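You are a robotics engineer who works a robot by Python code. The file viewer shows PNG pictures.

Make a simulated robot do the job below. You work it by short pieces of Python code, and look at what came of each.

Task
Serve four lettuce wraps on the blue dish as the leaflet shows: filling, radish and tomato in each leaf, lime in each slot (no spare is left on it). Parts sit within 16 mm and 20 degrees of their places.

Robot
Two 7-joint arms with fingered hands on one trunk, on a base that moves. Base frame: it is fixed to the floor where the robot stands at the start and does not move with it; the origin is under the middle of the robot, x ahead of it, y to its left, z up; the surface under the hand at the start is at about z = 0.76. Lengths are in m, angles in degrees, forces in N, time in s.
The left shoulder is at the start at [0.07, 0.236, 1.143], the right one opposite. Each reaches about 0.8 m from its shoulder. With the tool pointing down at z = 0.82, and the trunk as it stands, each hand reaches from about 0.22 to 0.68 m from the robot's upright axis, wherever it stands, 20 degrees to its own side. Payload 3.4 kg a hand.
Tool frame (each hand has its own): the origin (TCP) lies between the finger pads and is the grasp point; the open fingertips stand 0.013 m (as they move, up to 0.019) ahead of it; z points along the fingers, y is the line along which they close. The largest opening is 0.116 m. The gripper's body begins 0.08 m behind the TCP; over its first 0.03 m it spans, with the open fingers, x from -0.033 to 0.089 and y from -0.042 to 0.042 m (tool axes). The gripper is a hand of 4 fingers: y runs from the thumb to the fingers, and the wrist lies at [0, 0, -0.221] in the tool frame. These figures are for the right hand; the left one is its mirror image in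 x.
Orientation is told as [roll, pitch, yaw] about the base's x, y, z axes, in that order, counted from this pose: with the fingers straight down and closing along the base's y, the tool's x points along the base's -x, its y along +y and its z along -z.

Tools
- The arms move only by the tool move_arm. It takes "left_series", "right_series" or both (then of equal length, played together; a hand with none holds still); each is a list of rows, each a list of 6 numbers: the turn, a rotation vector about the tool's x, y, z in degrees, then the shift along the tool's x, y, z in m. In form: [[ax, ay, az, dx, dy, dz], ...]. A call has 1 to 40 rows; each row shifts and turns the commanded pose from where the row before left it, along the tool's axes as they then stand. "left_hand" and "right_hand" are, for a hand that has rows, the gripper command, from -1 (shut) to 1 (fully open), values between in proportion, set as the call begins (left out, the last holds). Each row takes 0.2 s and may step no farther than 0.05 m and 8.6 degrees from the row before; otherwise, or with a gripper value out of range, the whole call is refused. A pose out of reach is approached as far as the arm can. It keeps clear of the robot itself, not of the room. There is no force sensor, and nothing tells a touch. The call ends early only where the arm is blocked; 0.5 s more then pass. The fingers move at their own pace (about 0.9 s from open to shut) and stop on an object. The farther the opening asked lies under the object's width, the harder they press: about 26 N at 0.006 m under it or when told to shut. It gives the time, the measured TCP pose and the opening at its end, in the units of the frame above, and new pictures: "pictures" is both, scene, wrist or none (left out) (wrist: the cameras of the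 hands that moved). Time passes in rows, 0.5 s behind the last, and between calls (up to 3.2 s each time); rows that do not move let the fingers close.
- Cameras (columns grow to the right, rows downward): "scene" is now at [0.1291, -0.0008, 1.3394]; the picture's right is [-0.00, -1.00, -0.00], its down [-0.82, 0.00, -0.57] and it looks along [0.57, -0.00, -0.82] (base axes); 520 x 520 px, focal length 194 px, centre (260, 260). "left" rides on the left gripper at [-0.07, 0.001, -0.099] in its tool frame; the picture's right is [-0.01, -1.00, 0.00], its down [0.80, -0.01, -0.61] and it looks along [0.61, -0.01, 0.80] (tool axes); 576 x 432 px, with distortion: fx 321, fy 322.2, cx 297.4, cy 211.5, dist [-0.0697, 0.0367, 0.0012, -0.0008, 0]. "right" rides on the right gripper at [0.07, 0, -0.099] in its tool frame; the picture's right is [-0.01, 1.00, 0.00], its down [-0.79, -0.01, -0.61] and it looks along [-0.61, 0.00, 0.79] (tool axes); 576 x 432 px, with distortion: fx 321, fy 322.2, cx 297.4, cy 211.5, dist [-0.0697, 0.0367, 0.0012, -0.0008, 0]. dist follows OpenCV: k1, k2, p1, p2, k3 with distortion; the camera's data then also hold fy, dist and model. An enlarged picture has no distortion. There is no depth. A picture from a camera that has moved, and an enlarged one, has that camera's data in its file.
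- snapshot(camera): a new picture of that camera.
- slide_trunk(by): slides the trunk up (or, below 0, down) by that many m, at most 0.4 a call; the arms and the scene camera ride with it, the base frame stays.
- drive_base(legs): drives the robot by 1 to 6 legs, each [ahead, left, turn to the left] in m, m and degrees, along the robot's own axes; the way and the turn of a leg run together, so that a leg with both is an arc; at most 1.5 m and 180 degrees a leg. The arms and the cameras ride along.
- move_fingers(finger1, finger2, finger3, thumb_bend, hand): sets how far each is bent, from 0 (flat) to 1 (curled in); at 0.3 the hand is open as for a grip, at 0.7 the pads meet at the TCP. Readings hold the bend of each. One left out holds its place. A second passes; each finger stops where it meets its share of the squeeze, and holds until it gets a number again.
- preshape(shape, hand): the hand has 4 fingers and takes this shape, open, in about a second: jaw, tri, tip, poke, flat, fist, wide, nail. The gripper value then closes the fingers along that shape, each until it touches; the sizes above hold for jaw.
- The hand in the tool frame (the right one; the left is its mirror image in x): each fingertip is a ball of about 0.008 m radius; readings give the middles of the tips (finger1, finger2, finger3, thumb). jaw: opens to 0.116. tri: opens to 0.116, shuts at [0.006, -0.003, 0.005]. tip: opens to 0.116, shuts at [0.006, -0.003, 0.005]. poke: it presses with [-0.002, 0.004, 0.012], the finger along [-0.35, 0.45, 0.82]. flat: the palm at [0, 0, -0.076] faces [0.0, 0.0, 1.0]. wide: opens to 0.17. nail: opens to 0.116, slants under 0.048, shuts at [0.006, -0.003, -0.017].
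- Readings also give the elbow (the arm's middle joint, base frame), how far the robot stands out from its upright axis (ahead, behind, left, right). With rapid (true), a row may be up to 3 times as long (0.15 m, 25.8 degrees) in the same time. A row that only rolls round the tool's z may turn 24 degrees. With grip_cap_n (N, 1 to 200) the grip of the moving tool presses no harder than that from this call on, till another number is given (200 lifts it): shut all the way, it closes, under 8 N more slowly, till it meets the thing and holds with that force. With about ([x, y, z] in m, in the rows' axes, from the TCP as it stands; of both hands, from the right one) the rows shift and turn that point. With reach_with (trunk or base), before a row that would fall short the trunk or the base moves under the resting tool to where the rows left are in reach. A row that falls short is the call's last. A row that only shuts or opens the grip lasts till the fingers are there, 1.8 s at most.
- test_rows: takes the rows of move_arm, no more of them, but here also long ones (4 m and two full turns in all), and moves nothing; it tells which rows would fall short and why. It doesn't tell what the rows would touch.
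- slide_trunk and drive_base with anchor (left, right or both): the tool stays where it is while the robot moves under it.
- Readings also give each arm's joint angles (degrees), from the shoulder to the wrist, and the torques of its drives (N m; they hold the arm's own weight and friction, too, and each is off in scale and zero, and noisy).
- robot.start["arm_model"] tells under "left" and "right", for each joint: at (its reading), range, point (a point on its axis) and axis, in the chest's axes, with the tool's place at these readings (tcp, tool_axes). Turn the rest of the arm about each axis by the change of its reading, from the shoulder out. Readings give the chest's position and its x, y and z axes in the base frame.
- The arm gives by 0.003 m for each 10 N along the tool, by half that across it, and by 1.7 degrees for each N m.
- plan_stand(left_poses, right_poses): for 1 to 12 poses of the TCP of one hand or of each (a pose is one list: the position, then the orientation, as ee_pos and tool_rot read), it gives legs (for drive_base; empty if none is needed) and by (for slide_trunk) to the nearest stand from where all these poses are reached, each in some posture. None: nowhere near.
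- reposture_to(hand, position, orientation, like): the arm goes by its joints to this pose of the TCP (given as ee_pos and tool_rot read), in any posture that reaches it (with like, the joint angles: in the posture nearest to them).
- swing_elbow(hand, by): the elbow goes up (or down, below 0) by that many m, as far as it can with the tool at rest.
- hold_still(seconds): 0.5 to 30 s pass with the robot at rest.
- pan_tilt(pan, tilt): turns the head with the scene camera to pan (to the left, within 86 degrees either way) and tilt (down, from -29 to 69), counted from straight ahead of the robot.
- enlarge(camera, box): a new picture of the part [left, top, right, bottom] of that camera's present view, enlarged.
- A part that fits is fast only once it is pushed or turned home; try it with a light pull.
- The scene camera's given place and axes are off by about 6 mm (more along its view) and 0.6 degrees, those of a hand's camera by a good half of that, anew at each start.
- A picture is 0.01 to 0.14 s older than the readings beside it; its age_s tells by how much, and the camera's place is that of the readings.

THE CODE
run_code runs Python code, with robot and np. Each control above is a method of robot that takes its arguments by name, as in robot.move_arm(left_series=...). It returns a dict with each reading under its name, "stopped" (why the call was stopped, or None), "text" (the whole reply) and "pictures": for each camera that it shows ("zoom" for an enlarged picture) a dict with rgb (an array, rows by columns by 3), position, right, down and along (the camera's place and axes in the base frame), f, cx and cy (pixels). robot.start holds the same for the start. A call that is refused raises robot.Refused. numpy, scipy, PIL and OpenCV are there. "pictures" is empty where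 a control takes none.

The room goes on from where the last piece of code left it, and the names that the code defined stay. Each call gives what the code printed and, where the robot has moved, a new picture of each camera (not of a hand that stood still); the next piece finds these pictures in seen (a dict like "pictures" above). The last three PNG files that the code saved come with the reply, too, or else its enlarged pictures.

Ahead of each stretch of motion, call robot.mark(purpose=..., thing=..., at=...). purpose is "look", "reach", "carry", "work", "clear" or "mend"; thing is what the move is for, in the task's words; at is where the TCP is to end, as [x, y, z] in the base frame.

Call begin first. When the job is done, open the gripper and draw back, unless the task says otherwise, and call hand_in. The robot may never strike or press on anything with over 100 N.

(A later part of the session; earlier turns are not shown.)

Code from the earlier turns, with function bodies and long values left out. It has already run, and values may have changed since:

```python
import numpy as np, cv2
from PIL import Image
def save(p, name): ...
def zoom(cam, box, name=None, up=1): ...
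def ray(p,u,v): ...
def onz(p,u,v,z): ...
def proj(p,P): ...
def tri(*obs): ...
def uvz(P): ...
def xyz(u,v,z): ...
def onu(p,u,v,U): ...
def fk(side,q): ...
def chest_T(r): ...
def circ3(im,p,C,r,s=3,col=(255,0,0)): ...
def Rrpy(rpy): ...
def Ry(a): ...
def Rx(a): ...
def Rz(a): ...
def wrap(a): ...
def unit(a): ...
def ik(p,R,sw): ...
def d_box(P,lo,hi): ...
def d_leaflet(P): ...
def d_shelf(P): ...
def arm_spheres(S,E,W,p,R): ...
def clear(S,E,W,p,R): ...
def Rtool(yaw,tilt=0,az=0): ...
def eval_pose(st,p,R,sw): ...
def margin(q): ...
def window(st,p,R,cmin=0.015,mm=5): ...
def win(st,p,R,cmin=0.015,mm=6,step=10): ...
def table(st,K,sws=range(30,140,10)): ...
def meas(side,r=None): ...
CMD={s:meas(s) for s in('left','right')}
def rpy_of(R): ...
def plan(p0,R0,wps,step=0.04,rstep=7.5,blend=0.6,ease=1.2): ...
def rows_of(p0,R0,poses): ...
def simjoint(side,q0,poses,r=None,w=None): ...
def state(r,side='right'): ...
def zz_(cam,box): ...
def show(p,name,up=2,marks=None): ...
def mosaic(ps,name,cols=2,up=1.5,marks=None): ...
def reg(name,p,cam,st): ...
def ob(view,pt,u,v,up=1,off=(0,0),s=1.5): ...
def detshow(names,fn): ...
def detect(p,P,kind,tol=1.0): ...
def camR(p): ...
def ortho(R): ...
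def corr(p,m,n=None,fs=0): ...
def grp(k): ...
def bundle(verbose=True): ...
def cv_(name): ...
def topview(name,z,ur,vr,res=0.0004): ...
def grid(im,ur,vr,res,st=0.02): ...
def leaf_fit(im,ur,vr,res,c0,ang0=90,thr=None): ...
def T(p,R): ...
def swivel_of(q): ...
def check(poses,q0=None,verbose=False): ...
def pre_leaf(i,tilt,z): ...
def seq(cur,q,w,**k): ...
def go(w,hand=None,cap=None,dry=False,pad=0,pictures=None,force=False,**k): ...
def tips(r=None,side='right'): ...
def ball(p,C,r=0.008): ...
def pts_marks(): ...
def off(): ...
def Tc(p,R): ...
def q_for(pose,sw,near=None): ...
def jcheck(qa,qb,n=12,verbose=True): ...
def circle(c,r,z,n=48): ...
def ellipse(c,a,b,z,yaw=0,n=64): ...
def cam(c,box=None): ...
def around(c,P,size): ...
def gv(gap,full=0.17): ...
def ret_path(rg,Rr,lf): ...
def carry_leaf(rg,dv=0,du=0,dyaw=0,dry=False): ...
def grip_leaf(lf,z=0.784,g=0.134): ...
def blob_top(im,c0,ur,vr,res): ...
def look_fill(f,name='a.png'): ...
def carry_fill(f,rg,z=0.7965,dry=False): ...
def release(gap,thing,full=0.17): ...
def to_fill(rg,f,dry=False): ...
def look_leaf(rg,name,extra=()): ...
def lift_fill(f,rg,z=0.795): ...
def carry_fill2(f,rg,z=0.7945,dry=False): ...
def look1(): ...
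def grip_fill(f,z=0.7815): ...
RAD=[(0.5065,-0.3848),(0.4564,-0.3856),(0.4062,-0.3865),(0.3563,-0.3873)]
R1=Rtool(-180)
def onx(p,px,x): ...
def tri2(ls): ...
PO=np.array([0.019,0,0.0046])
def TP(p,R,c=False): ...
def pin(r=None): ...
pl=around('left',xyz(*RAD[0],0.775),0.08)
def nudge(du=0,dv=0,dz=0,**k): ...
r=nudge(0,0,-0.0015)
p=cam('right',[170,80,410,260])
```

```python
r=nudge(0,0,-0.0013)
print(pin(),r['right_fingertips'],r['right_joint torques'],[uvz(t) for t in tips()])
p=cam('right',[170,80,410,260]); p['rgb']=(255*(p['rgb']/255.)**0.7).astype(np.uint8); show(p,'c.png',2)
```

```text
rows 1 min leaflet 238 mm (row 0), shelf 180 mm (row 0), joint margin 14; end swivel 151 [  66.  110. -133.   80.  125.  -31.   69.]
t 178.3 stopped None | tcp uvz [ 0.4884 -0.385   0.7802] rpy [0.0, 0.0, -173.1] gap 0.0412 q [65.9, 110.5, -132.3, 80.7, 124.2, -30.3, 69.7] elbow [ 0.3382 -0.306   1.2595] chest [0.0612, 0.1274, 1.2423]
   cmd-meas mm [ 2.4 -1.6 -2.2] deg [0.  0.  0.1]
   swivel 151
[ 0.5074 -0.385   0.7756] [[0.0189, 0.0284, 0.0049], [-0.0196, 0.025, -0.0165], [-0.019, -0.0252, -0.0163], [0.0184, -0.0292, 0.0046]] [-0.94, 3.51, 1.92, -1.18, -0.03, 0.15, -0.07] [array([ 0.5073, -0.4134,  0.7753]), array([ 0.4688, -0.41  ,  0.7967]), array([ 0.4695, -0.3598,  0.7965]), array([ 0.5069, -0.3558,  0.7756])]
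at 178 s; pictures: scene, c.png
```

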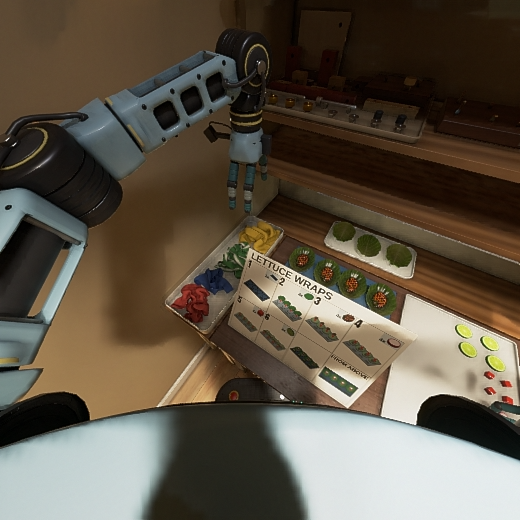

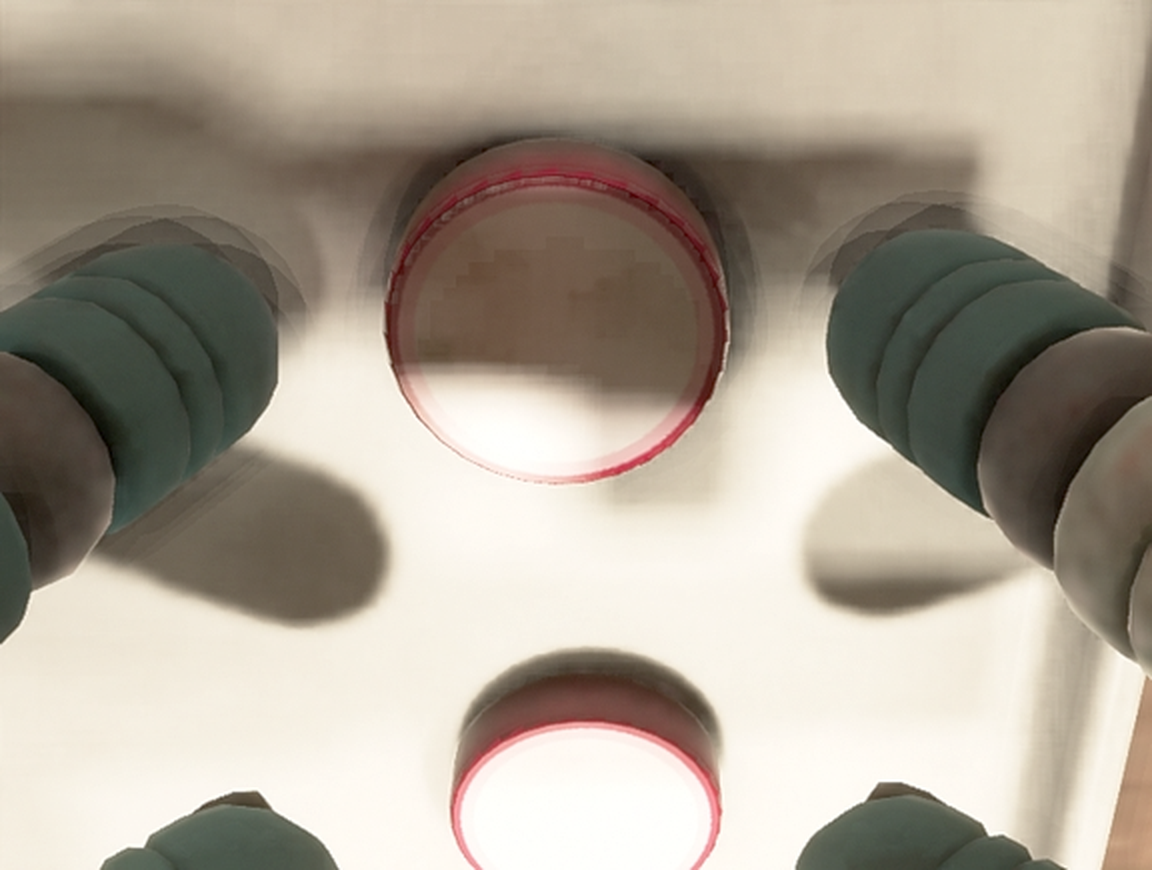

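```python
def fing(a=None,t=None,**k):
    r=robot.move_fingers(finger1=a,thumb_bend=a if t is None else t,hand='right',**k); state(r)
    print(pin(),r['right_fingertips'],r['right_bend'],r['right_joint torques']); return r
def zc(name='c.png'):
    p=cam('right',[170,70,410,250]); p['rgb']=(255*(p['rgb']/255.)**0.7).astype(np.uint8); show(p,name,1.6); return p
r=fing(0.7)
zc();
```

```text
t 179.3 stopped None | tcp uvz [ 0.489  -0.3836  0.7803] rpy [-0.1, 0.2, -173.0] gap 0.0373 q [66.2, 110.7, -132.4, 80.7, 124.5, -30.4, 69.2] elbow [ 0.3373 -0.3056  1.2558] chest [0.0595, 0.1286, 1.2421]
   cmd-meas mm [ 1.9 -3.  -2.3] deg [-0.12  0.19 -0.  ]
[ 0.508  -0.3835  0.7758] [[0.0189, 0.0246, 0.0057], [-0.0196, 0.025, -0.0165], [-0.019, -0.0252, -0.0163], [0.0181, -0.0273, 0.0072]] [0.58, 0.61, 0.61, 0.59] [-1.33, 3.17, 0.88, -1.26, -0.23, 0.18, -0.02]
at 179 s; pictures: scene, right, c.png
```

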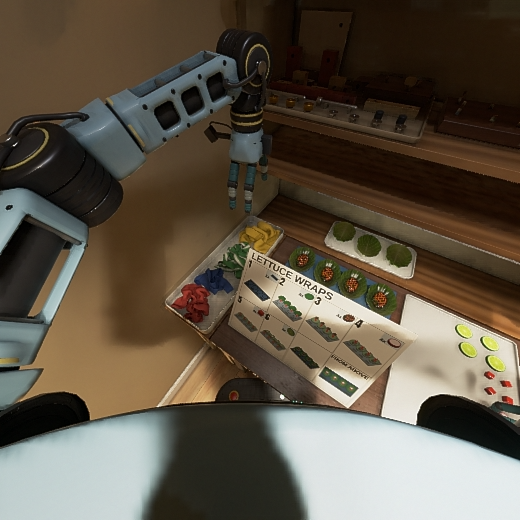

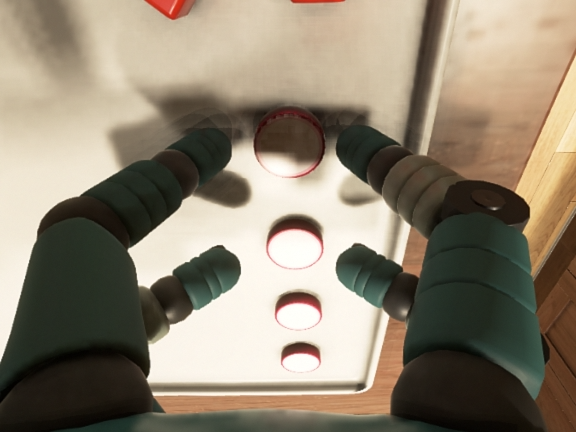

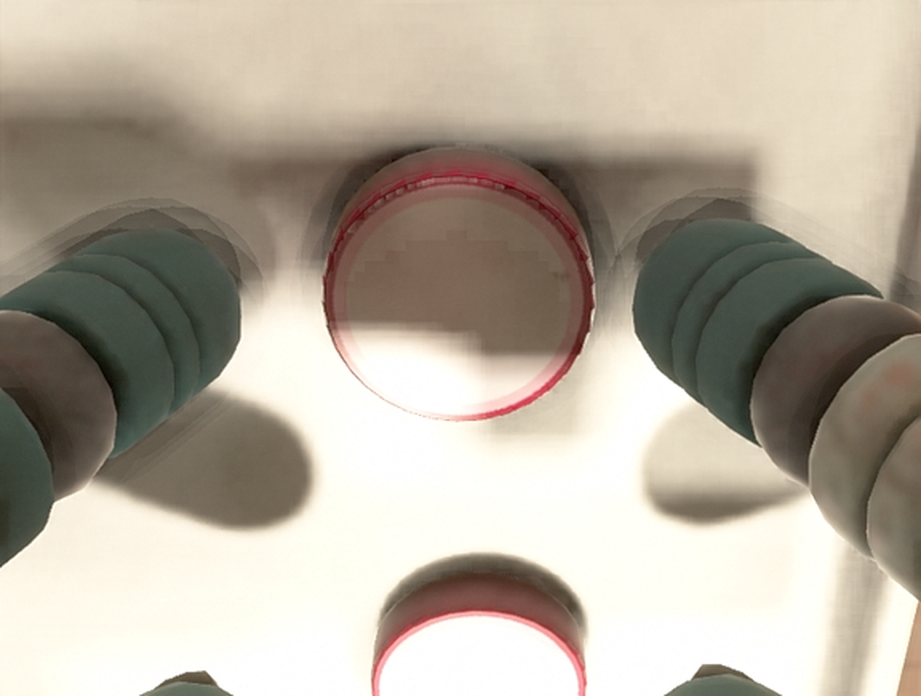

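```python
r=nudge(0,0,0.0018,cap=10,pad=3)
print(pin(),r['right_fingertips'],r['right_bend'],r['right_joint torques'],[uvz(t) for t in tips()])
zc();
```

```text
rows 4 min leaflet 240 mm (row 0), shelf 179 mm (row 3), joint margin 14; end swivel 151 [  67.  110. -133.   79.  125.  -31.   69.]
t 180.4 stopped None | tcp uvz [ 0.4879 -0.3854  0.7813] rpy [0.2, 0.1, -172.9] gap 0.036 q [65.4, 110.7, -131.7, 81.1, 123.7, -30.3, 70.1] elbow [ 0.3392 -0.3018  1.2565] chest [0.0588, 0.1286, 1.2412]
   cmd-meas mm [ 3.  -1.2 -1.5] deg [ 0.19  0.12 -0.1 ]
   swivel 151
[ 0.5069 -0.3854  0.7767] [[0.0193, 0.0243, 0.0058], [-0.0196, 0.025, -0.0165], [-0.019, -0.0252, -0.0163], [0.0181, -0.0273, 0.0072]] [0.59, 0.61, 0.61, 0.59] [-1.01, 3.69, 1.91, -0.84, -0.04, 0.07, -0.04] [array([ 0.5072, -0.4097,  0.7756]), array([ 0.4683, -0.4104,  0.7979]), array([ 0.4688, -0.3602,  0.7975]), array([ 0.5059, -0.3581,  0.774 ])]
at 180 s; pictures: scene, c.png
```

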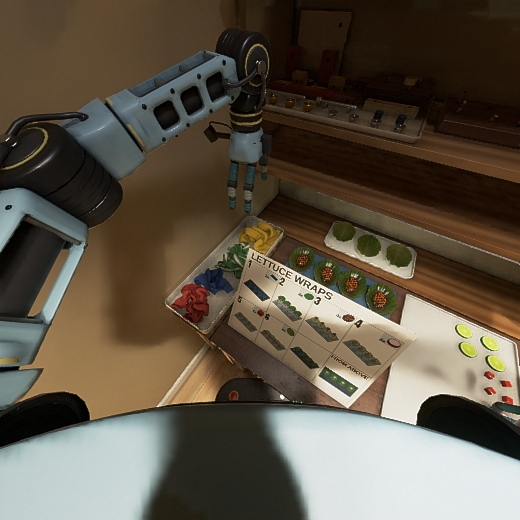

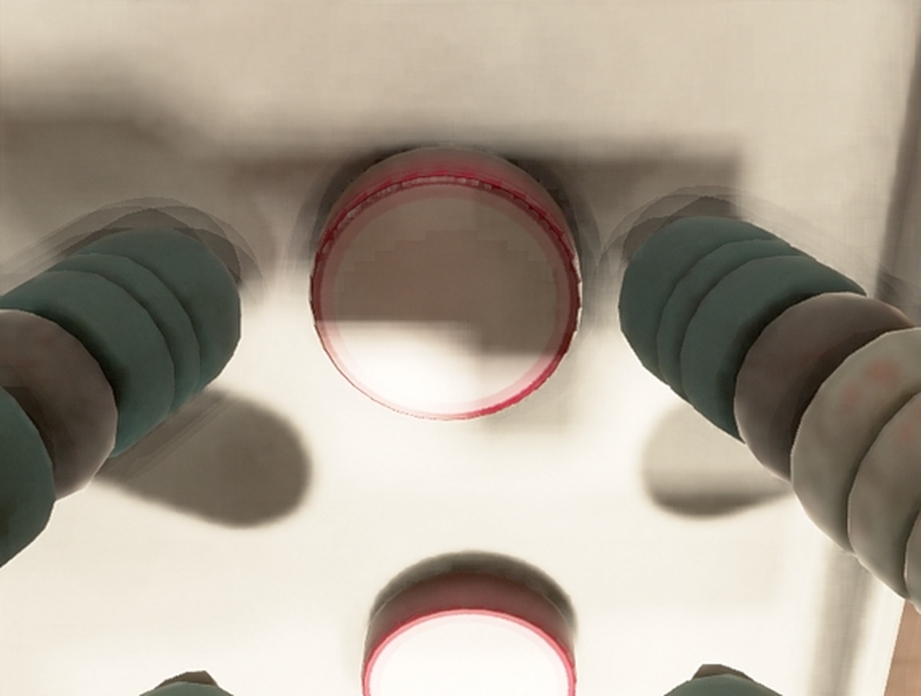

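```python
r=fing(0.602)
r=nudge(0,0.0005,0.0015)
print(pin(),r['right_fingertips'],r['right_bend'],r['right_joint torques'],[uvz(t) for t in tips()])
zc();
```

```text
t 181.8 stopped None | tcp uvz [ 0.4883 -0.3852  0.7801] rpy [0.1, -0.1, -173.0] gap 0.0367 q [65.6, 110.6, -131.9, 81.0, 123.9, -30.4, 69.9] elbow [ 0.3402 -0.3013  1.2552] chest [0.0607, 0.1271, 1.2401]
   cmd-meas mm [ 2.6 -1.4 -0.3] deg [ 0.11 -0.09 -0.  ]
[ 0.5073 -0.3852  0.7755] [[0.0189, 0.0269, 0.004], [-0.0196, 0.025, -0.0165], [-0.019, -0.0252, -0.0163], [0.0195, -0.0249, 0.0058]] [0.57, 0.61, 0.61, 0.59] [-0.18, 4.52, 1.89, -1.02, 0.23, -0.1, -0.11]
rows 1 min leaflet 239 mm (row 0), shelf 179 mm (row 0), joint margin 16; end swivel 150 [  65.  111. -131.   81.  124.  -31.   70.]
t 182.7 stopped None | tcp uvz [ 0.4883 -0.3847  0.7805] rpy [0.1, -0.2, -173.0] gap 0.0303 q [65.1, 110.8, -131.4, 81.3, 123.6, -30.4, 70.4] elbow [ 0.337  -0.3039  1.2561] chest [0.0612, 0.1268, 1.24]
   cmd-meas mm [ 2.6 -1.4  0.8] deg [ 0.12 -0.19 -0.  ]
   swivel 151
[ 0.5072 -0.3847  0.7758] [[0.0189, 0.0269, 0.004], [-0.0196, 0.025, -0.0165], [-0.019, -0.0252, -0.0163], [0.0171, -0.019, 0.0042]] [0.57, 0.61, 0.61, 0.62] [-1.28, 5.72, 2.42, -1.62, -0.02, 0.03, -0.07] [array([ 0.5071, -0.4116,  0.7765]), array([ 0.4687, -0.4096,  0.7971]), array([ 0.4693, -0.3594,  0.7968]), array([ 0.5053, -0.3657,  0.7762])]
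at 183 s; pictures: scene, right, c.png
```

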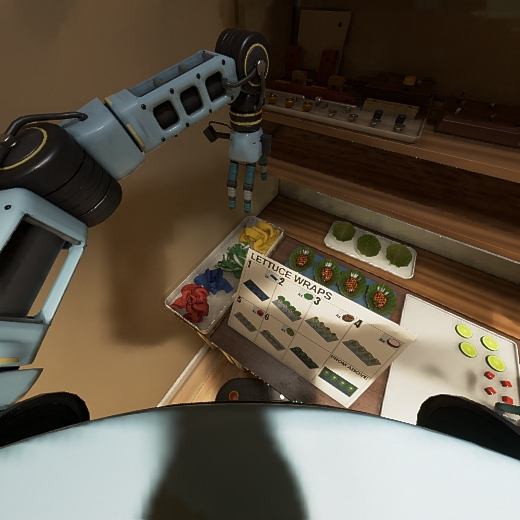

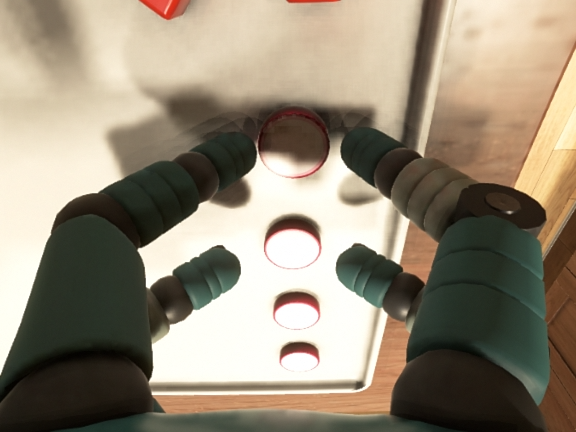

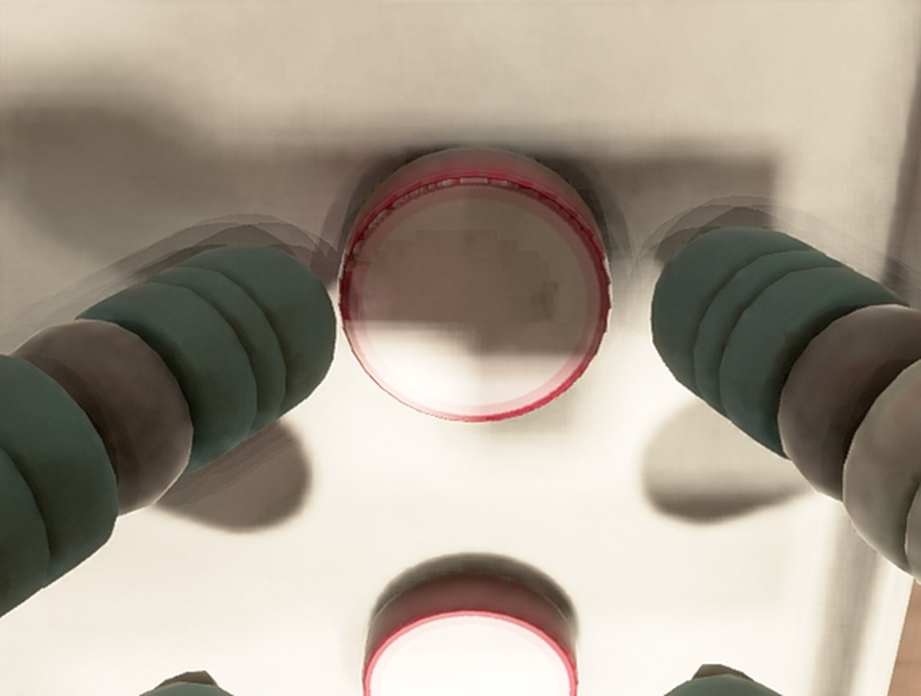

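```python
r=fing(0.7)
zc();
```

```text
t 184.1 stopped None | tcp uvz [ 0.4885 -0.3819  0.7836] rpy [0.3, 0.1, -172.9] gap 0.0205 q [64.8, 111.0, -131.0, 81.6, 123.2, -30.3, 70.6] elbow [ 0.3393 -0.3036  1.2571] chest [0.0587, 0.1285, 1.2418]
   cmd-meas mm [ 2.4 -4.2 -2.3] deg [ 0.29  0.14 -0.1 ]
[ 0.5075 -0.3819  0.779 ] [[0.0191, 0.0289, 0.0081], [-0.0196, 0.025, -0.0165], [-0.019, -0.0252, -0.0163], [0.0178, -0.0058, 0.004]] [0.55, 0.61, 0.61, 0.72] [-1.68, 5.59, 1.2, -1.86, -0.31, 0.07, -0.03]
at 184 s; pictures: scene, right, c.png
```

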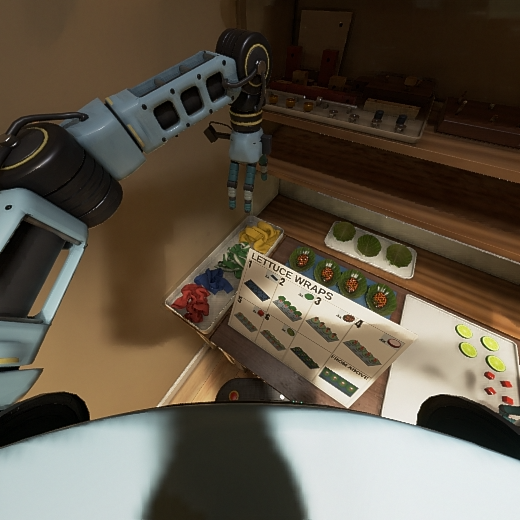

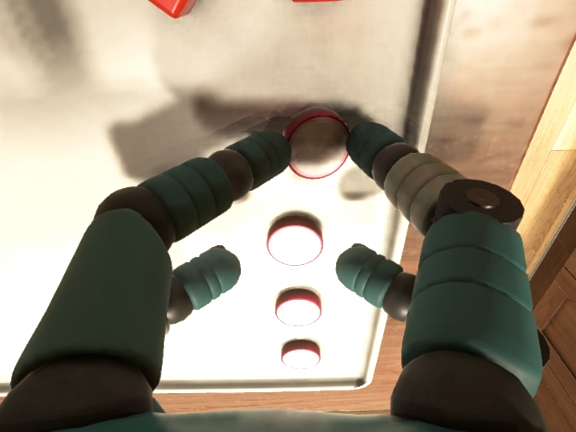

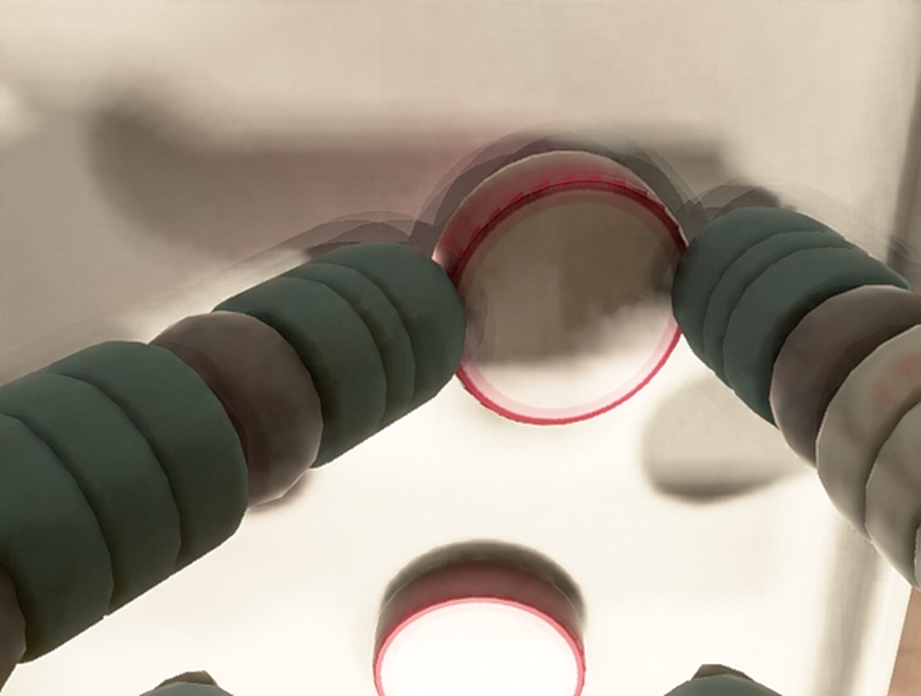

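```python
pl=around('left',xyz(*RAD[0],0.775),0.05); s=around('scene',xyz(*RAD[0],0.775),0.05)
p=cam('right',[260,100,380,190])
for q in (pl,s,p): q['rgb']=(255*(q['rgb']/255.)**0.7).astype(np.uint8)
mosaic([pl,p],'a.png',2,1.6)
print([uvz(t) for t in tips()])
show(p,'b.png',2,[ball(p,t) for t in tips()]+[ellipse((0.507,-0.3935),0.01275,0.01275,z) for z in (0.775,0.768)])
```

```text
[array([ 0.5077, -0.4108,  0.7757]), array([ 0.4689, -0.4068,  0.8002]), array([ 0.4694, -0.3566,  0.7997]), array([ 0.5063, -0.3761,  0.7796])]
at 184 s; pictures: a.png, b.png
```

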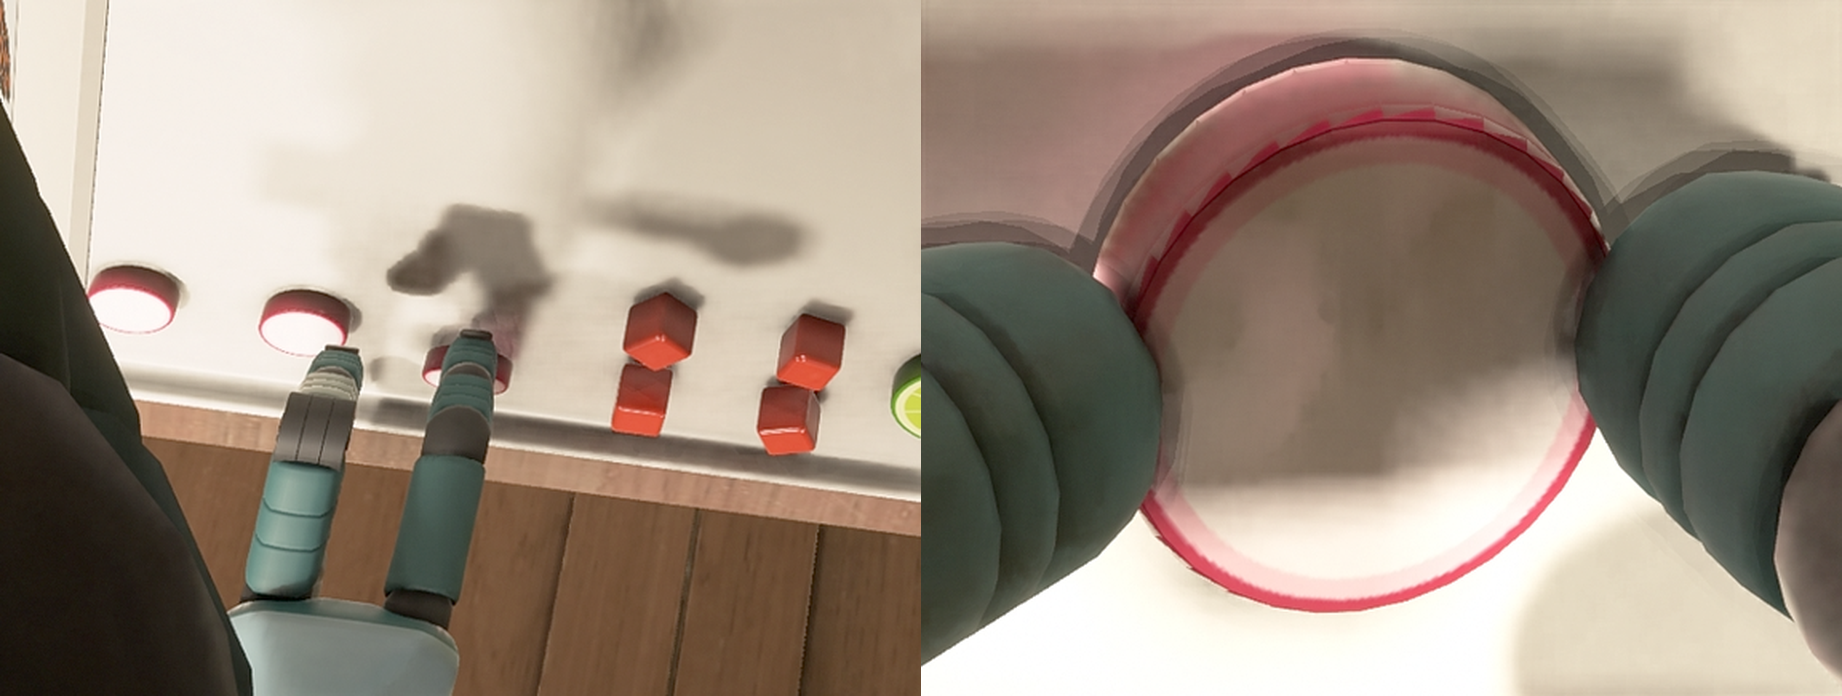

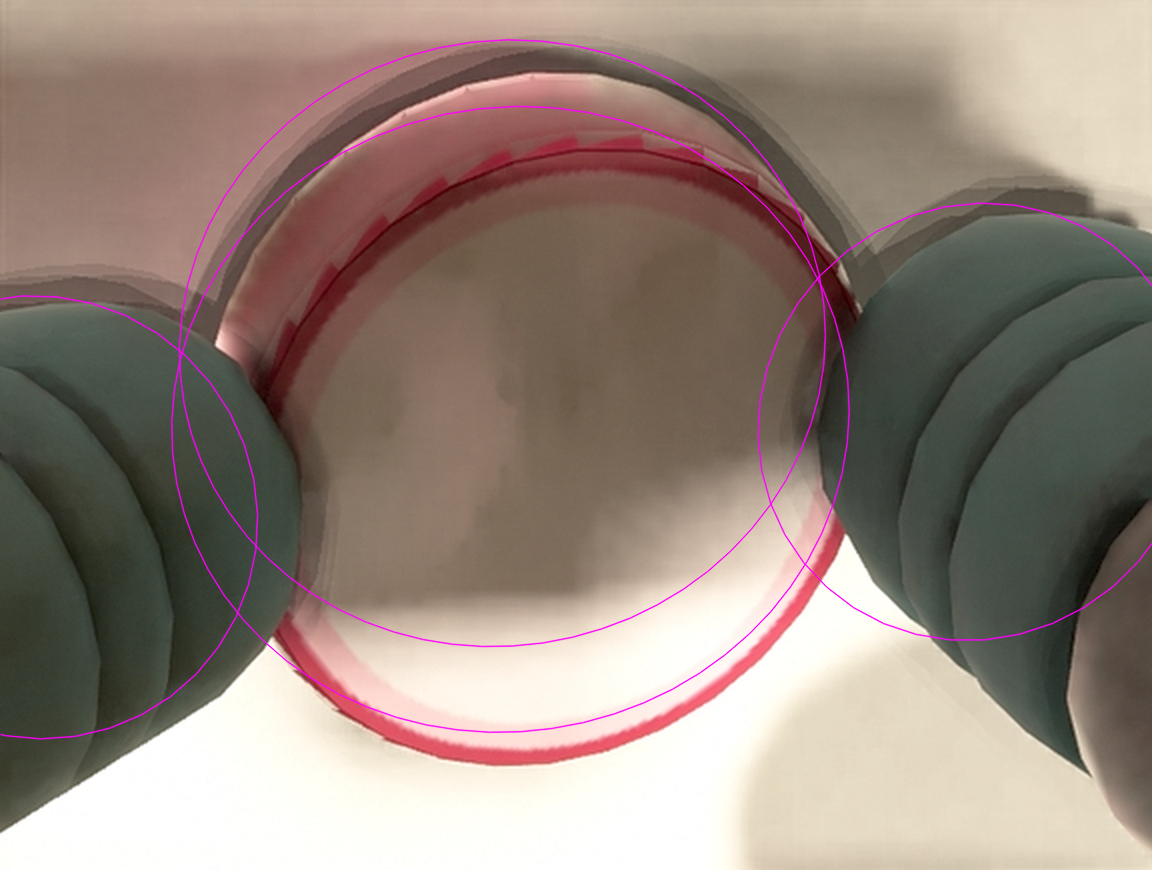

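```python
robot.mark(purpose='carry',thing='radish slice onto a filling',at=list(xyz(0.657,0.292,0.806)))
P,R=CMD['right']; r=go([(P+np.array([0,0,0.016]),R,0.006)])
print(pin(),r['right_fingertips'],r['right_bend'],r['right_joint torques'],[uvz(t) for t in tips()])
zc();
pl=around('left',xyz(*RAD[0],0.785),0.05); pl['rgb']=(255*(pl['rgb']/255.)**0.7).astype(np.uint8); show(pl,'a.png',1.6)
```

```text
rows 4 min leaflet 241 mm (row 0), shelf 174 mm (row 3), joint margin 16; end swivel 148 [  63.  113. -127.   82.  122.  -33.   71.]
t 185.3 stopped None | tcp uvz [ 0.4877 -0.3841  0.7964] rpy [0.2, -0.2, -173.0] gap 0.0182 q [62.1, 113.6, -126.5, 84.1, 120.8, -32.1, 72.2] elbow [ 0.3279 -0.3051  1.2709] chest [0.0613, 0.1282, 1.2414]
   cmd-meas mm [ 3.1 -2.   0.9] deg [ 0.22 -0.17 -0.  ]
   swivel 149
[ 0.5067 -0.3841  0.7917] [[0.0183, 0.0234, 0.0072], [-0.0196, 0.025, -0.0165], [-0.019, -0.0252, -0.0163], [0.02, -0.0104, 0.0048]] [0.59, 0.61, 0.61, 0.7] [-1.06, 6.45, 2.67, -1.4, 0.12, -0.02, -0.13] [array([ 0.506 , -0.4075,  0.7892]), array([ 0.4682, -0.409 ,  0.8131]), array([ 0.4688, -0.3588,  0.8127]), array([ 0.5077, -0.3737,  0.7915])]
at 185 s; pictures: scene, right, c.png, a.png
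```

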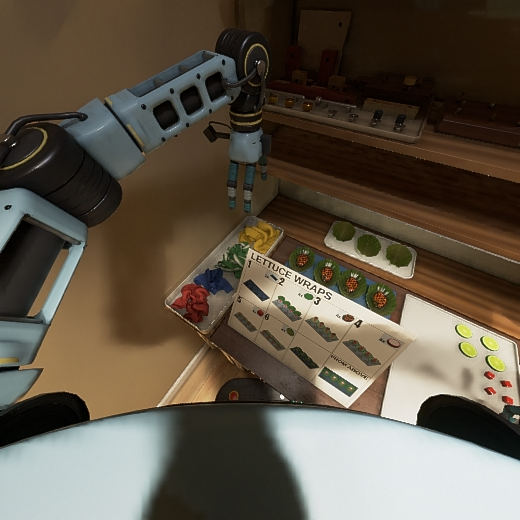

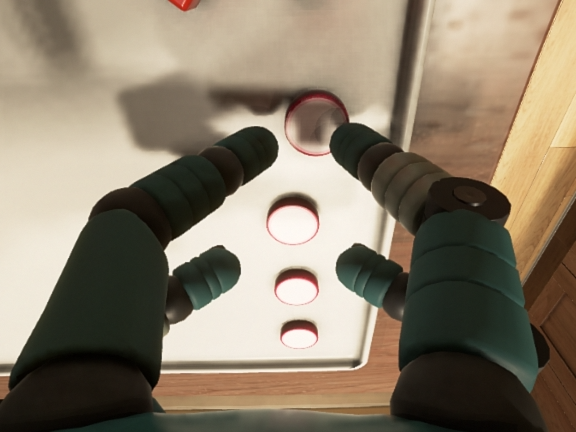

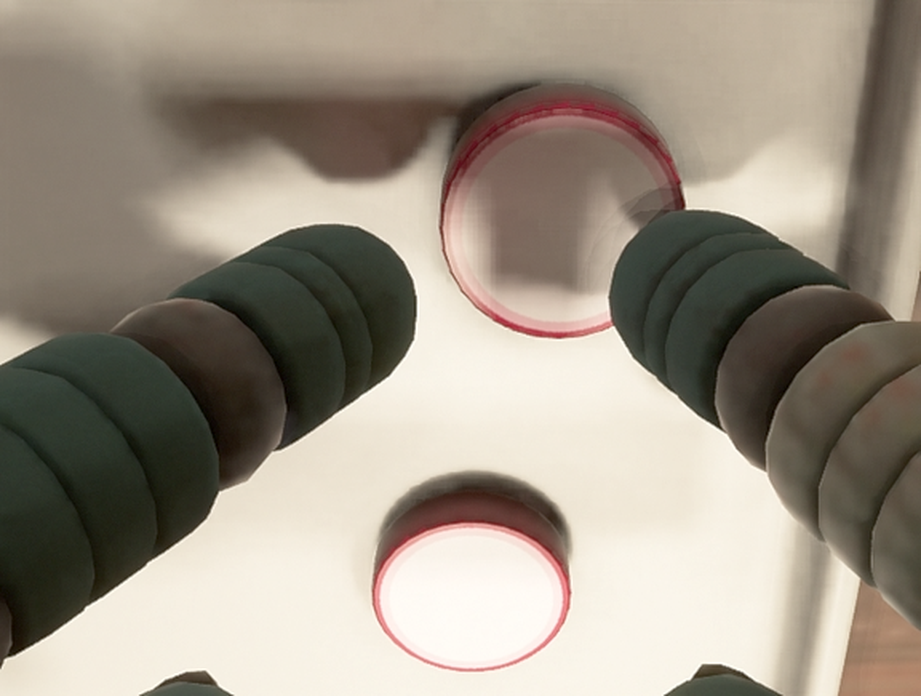

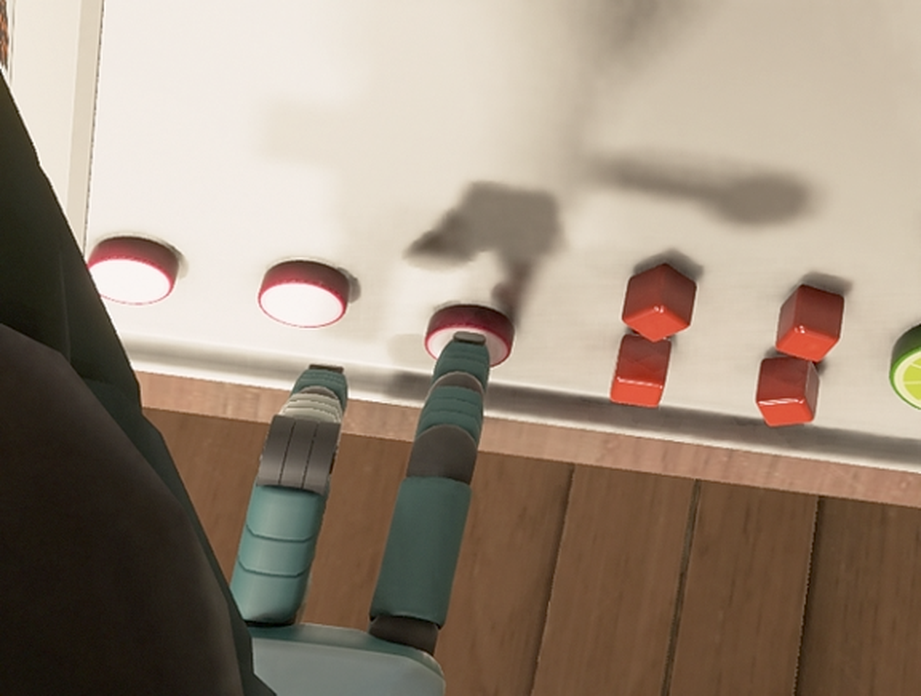

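```python
def find_rad(c,p=None):
    """fit a circle to the radish's top face in the hand camera"""
    p=p or around('right',xyz(*c,0.775),0.06)
    ur=(c[0]-0.025,c[0]+0.025); vr=(c[1]-0.025,c[1]+0.025); res=0.0001
    im=topview(p,0.775,ur,vr,res); return im,ur,vr,res
im,ur,vr,res=find_rad((0.507,-0.395))
Image.fromarray(grid(im,ur,vr,res,0.005)).resize((1000,1000)).save('a.png')
```

```text
at 185 s; pictures: a.png
```

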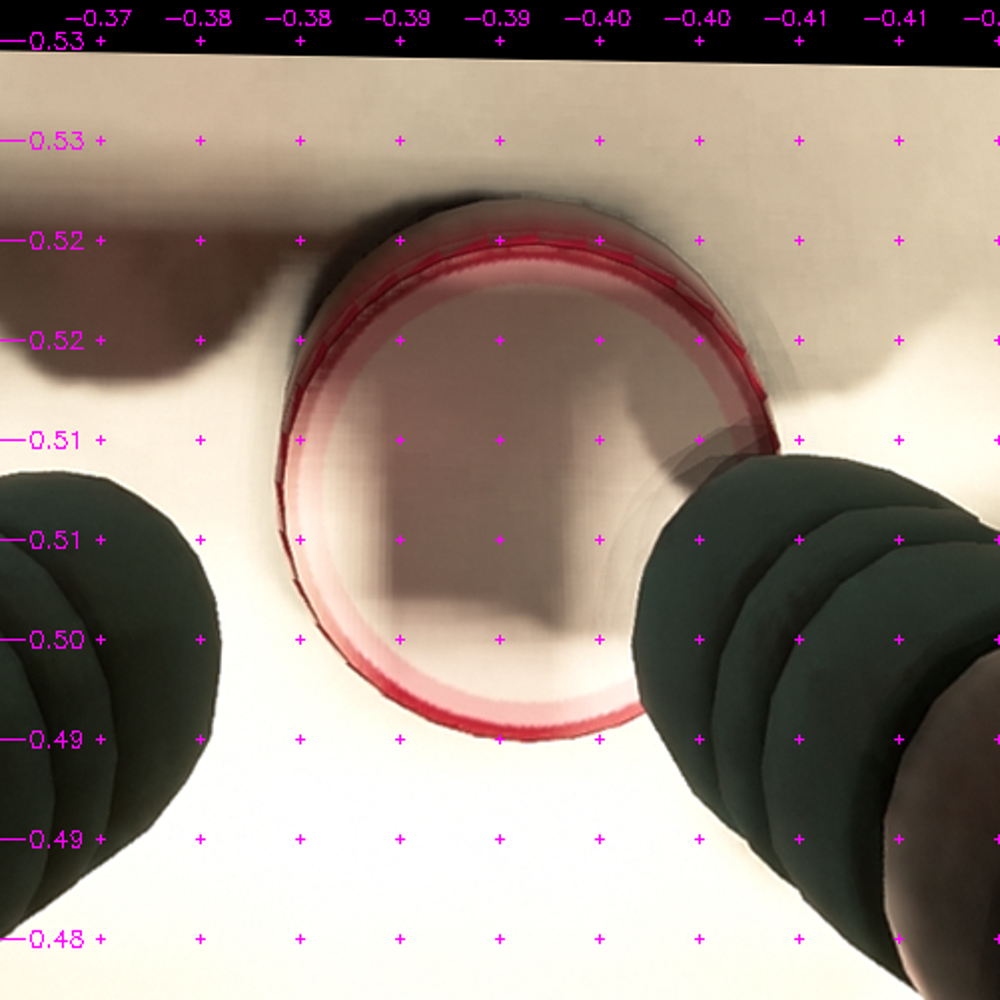

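```python
RAD[0]=(0.5075,-0.3964)
PO=np.array([-0.019,0,-0.016])
Rp=Rtool(-82)
robot.mark(purpose='mend',thing='radish slice',at=list(TP((*RAD[0],0.777),Rp)[0]))
w=[T((0.498,-0.380,0.797),Rtool(-125)),TP((*RAD[0],0.803),Rp),(*TP((*RAD[0],0.791),Rp),0.015)]
r=go(w,hand=gv(0.036,0.116),cap=200,rstep=8,blend=0.4)
print(pin(),r['right_fingertips'],r['right_bend'],r['right_shape'],r['right_joint torques'],[uvz(t) for t in tips()])
p=cam('right'); show(p,'c.png',2,[ball(p,t) for t in tips()]+[ellipse(RAD[0],0.0125,0.0125,0.775)])
```

```text
rows 15 min leaflet 238 mm (row 14), shelf 164 mm (row 12), joint margin 9; end swivel 140 [  81.  113. -138.   79.  111.  -37.  -21.]
t 188.8 stopped None | tcp uvz [ 0.5043 -0.3772  0.7742] rpy [-0.2, 0.3, -75.0] gap 0.0354 q [79.6, 112.3, -137.6, 79.2, 112.7, -35.9, -21.6] elbow [ 0.327  -0.3054  1.2356] chest [0.0616, 0.1281, 1.2414]
   cmd-meas mm [ 0.6 -0.4  0.8] deg [-0.24 -0.27 -0.  ]
   swivel 141
[ 0.507  -0.3961  0.7901] [[0.0188, 0.0246, -0.0171], [-0.019, 0.025, -0.0164], [-0.0189, -0.0249, -0.0166], [0.019, -0.0247, -0.0172]] [0.61, 0.61, 0.61, 0.48] nail [-0.7, 1.57, 2.58, -1.51, 0.12, 0.03, -0.09] [array([ 0.5261, -0.3552,  0.7913]), array([ 0.5318, -0.3926,  0.7904]), array([ 0.4823, -0.3994,  0.7908]), array([ 0.4773, -0.3619,  0.7916])]
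at 189 s; pictures: scene, right, c.png
```

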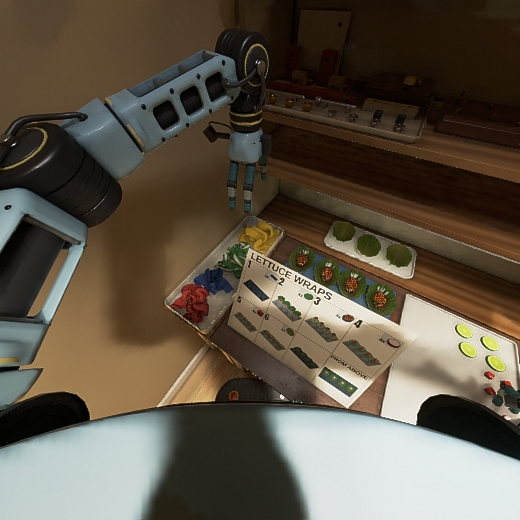

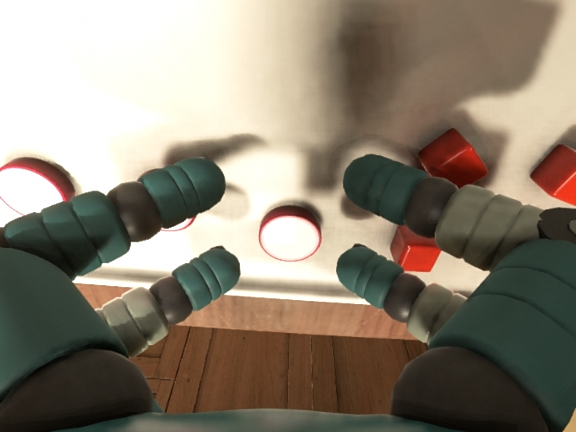

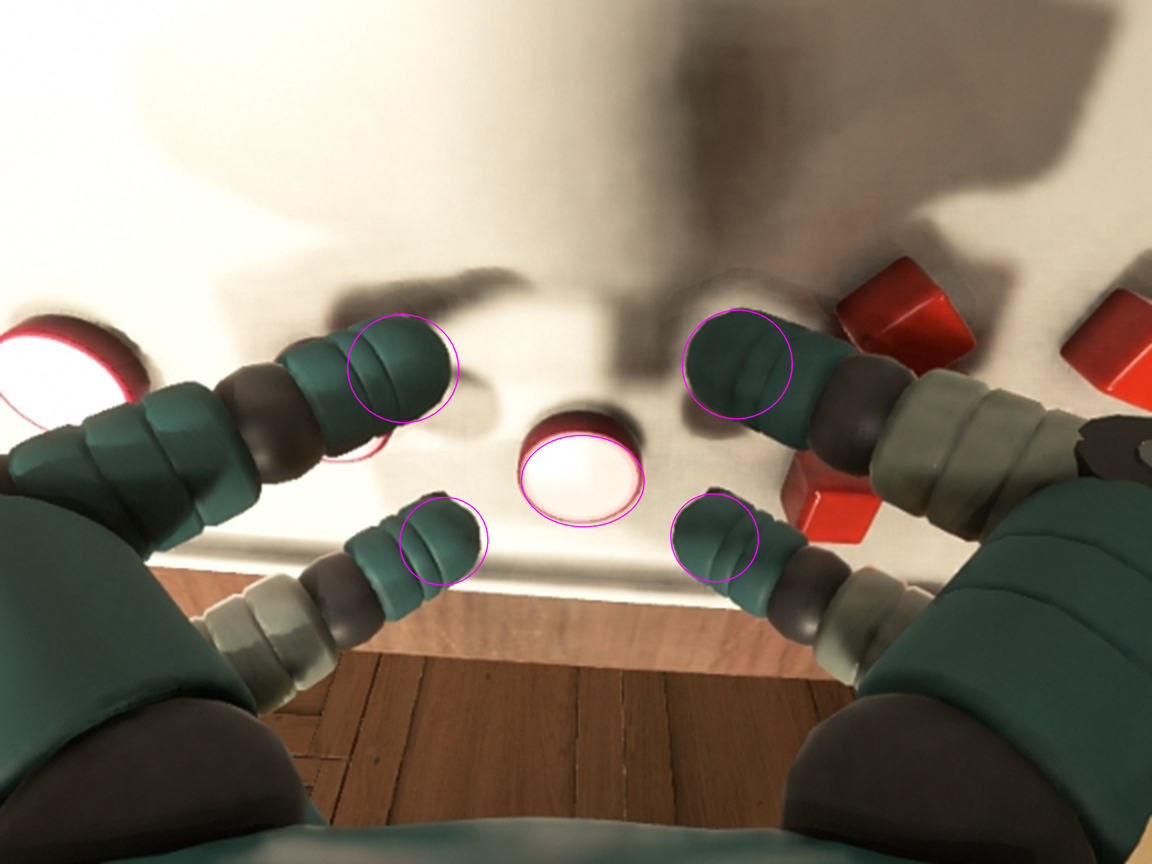

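```python
r=go([(*TP((0.5064,-0.3960,0.7770),Rp,True),0.006)])
print(pin(),r['right_fingertips'],r['right_bend'],r['right_joint torques'],[uvz(t) for t in tips()])
def zf(name='c.png',up=1.8):
    p=cam('right',[200,190,380,325]); p['rgb']=(255*(p['rgb']/255.)**0.7).astype(np.uint8); show(p,name,up); return p
zf();
pl=around('left',xyz(*RAD[0],0.775),0.05); pl['rgb']=(255*(pl['rgb']/255.)**0.7).astype(np.uint8); show(pl,'a.png',1.6)
```

```text
rows 4 min leaflet 236 mm (row 3), shelf 169 mm (row 0), joint margin 4; end swivel 143 [  83.  110. -143.   77.  115.  -34.  -23.]
t 189.9 stopped None | tcp uvz [ 0.5043 -0.376   0.762 ] rpy [-0.2, 0.2, -75.0] gap 0.0354 q [82.5, 110.2, -142.6, 77.1, 115.1, -34.0, -22.8] elbow [ 0.3364 -0.3014  1.2288] chest [0.0616, 0.1281, 1.2414]
   cmd-meas mm [-0.  -1.6 -0.2] deg [-0.14 -0.24 -0.  ]
   swivel 143
[ 0.507  -0.3948  0.7779] [[0.0188, 0.0246, -0.0171], [-0.019, 0.025, -0.0164], [-0.0189, -0.0249, -0.0166], [0.019, -0.0247, -0.0172]] [0.61, 0.61, 0.61, 0.48] [-0.41, 0.93, 2.46, -1.41, 0.11, 0.0, -0.08] [array([ 0.5262, -0.354 ,  0.7791]), array([ 0.5318, -0.3914,  0.7782]), array([ 0.4824, -0.3982,  0.7786]), array([ 0.4773, -0.3606,  0.7794])]
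at 190 s; pictures: scene, right, c.png, a.png
```

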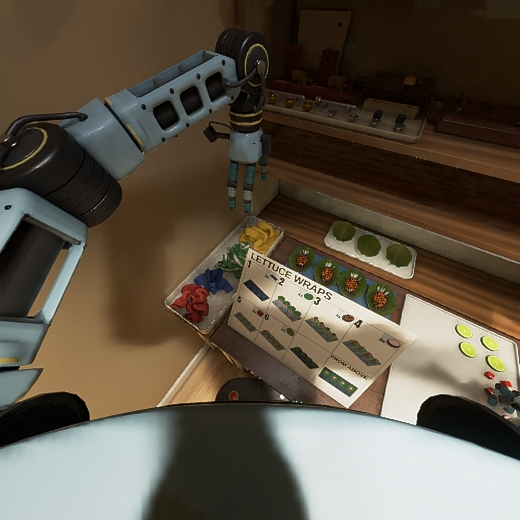

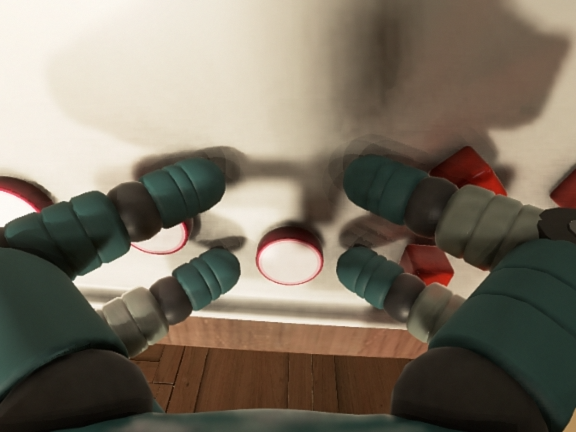

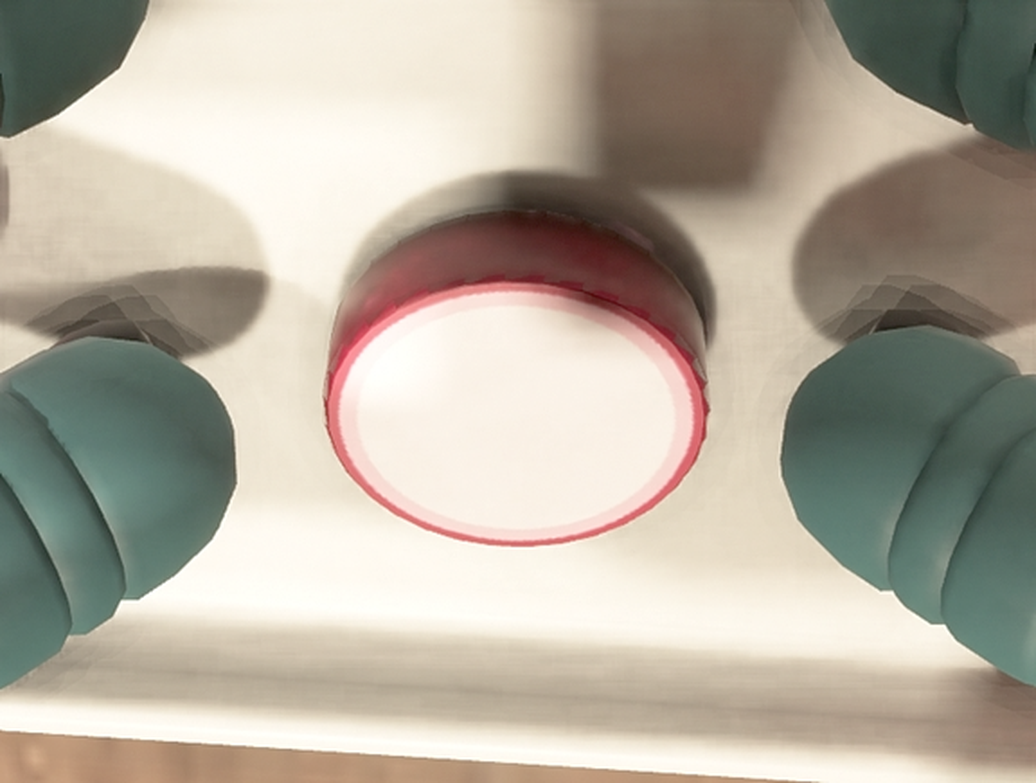

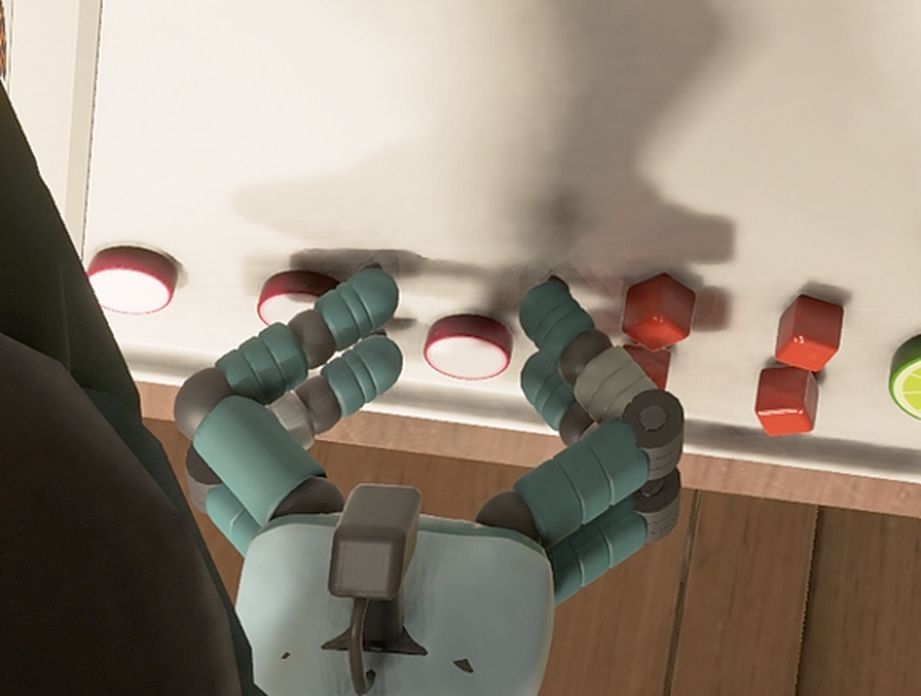

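```python
r=nudge(0,-0.0008,-0.002)
print(pin(),r['right_fingertips'],r['right_bend'],r['right_joint torques'],[uvz(t) for t in tips()])
p=zf();
pl=cam('left'); q=proj(pl,xyz(0.505,-0.375,0.775))[0]; pl=cam('left',[int(q[0]-16),int(q[1]-12),int(q[0]+16),int(q[1]+12)]); pl['rgb']=(255*(pl['rgb']/255.)**0.7).astype(np.uint8); show(pl,'a.png',2)
```

```text
rows 1 min leaflet 236 mm (row 0), shelf 175 mm (row 0), joint margin 3; end swivel 144 [  83.  110. -144.   76.  116.  -34.  -24.]
t 190.7 stopped None | tcp uvz [ 0.5027 -0.376   0.7597] rpy [-0.2, 0.2, -75.1] gap 0.0354 q [83.4, 109.9, -143.9, 76.6, 115.8, -33.6, -23.4] elbow [ 0.3376 -0.3047  1.2264] chest [0.0615, 0.1281, 1.2414]
   cmd-meas mm [ 1.6 -2.4  0.1] deg [-0.14 -0.24  0.1 ]
   swivel 144
[ 0.5054 -0.3948  0.7756] [[0.0188, 0.0246, -0.0171], [-0.019, 0.025, -0.0164], [-0.0189, -0.0249, -0.0166], [0.019, -0.0247, -0.0172]] [0.61, 0.61, 0.61, 0.48] [-0.44, 0.76, 2.34, -1.69, 0.11, 0.01, -0.11] [array([ 0.5246, -0.354 ,  0.7768]), array([ 0.5302, -0.3914,  0.7759]), array([ 0.4807, -0.3982,  0.7763]), array([ 0.4757, -0.3606,  0.7771])]
at 191 s; pictures: scene, c.png, a.png
```

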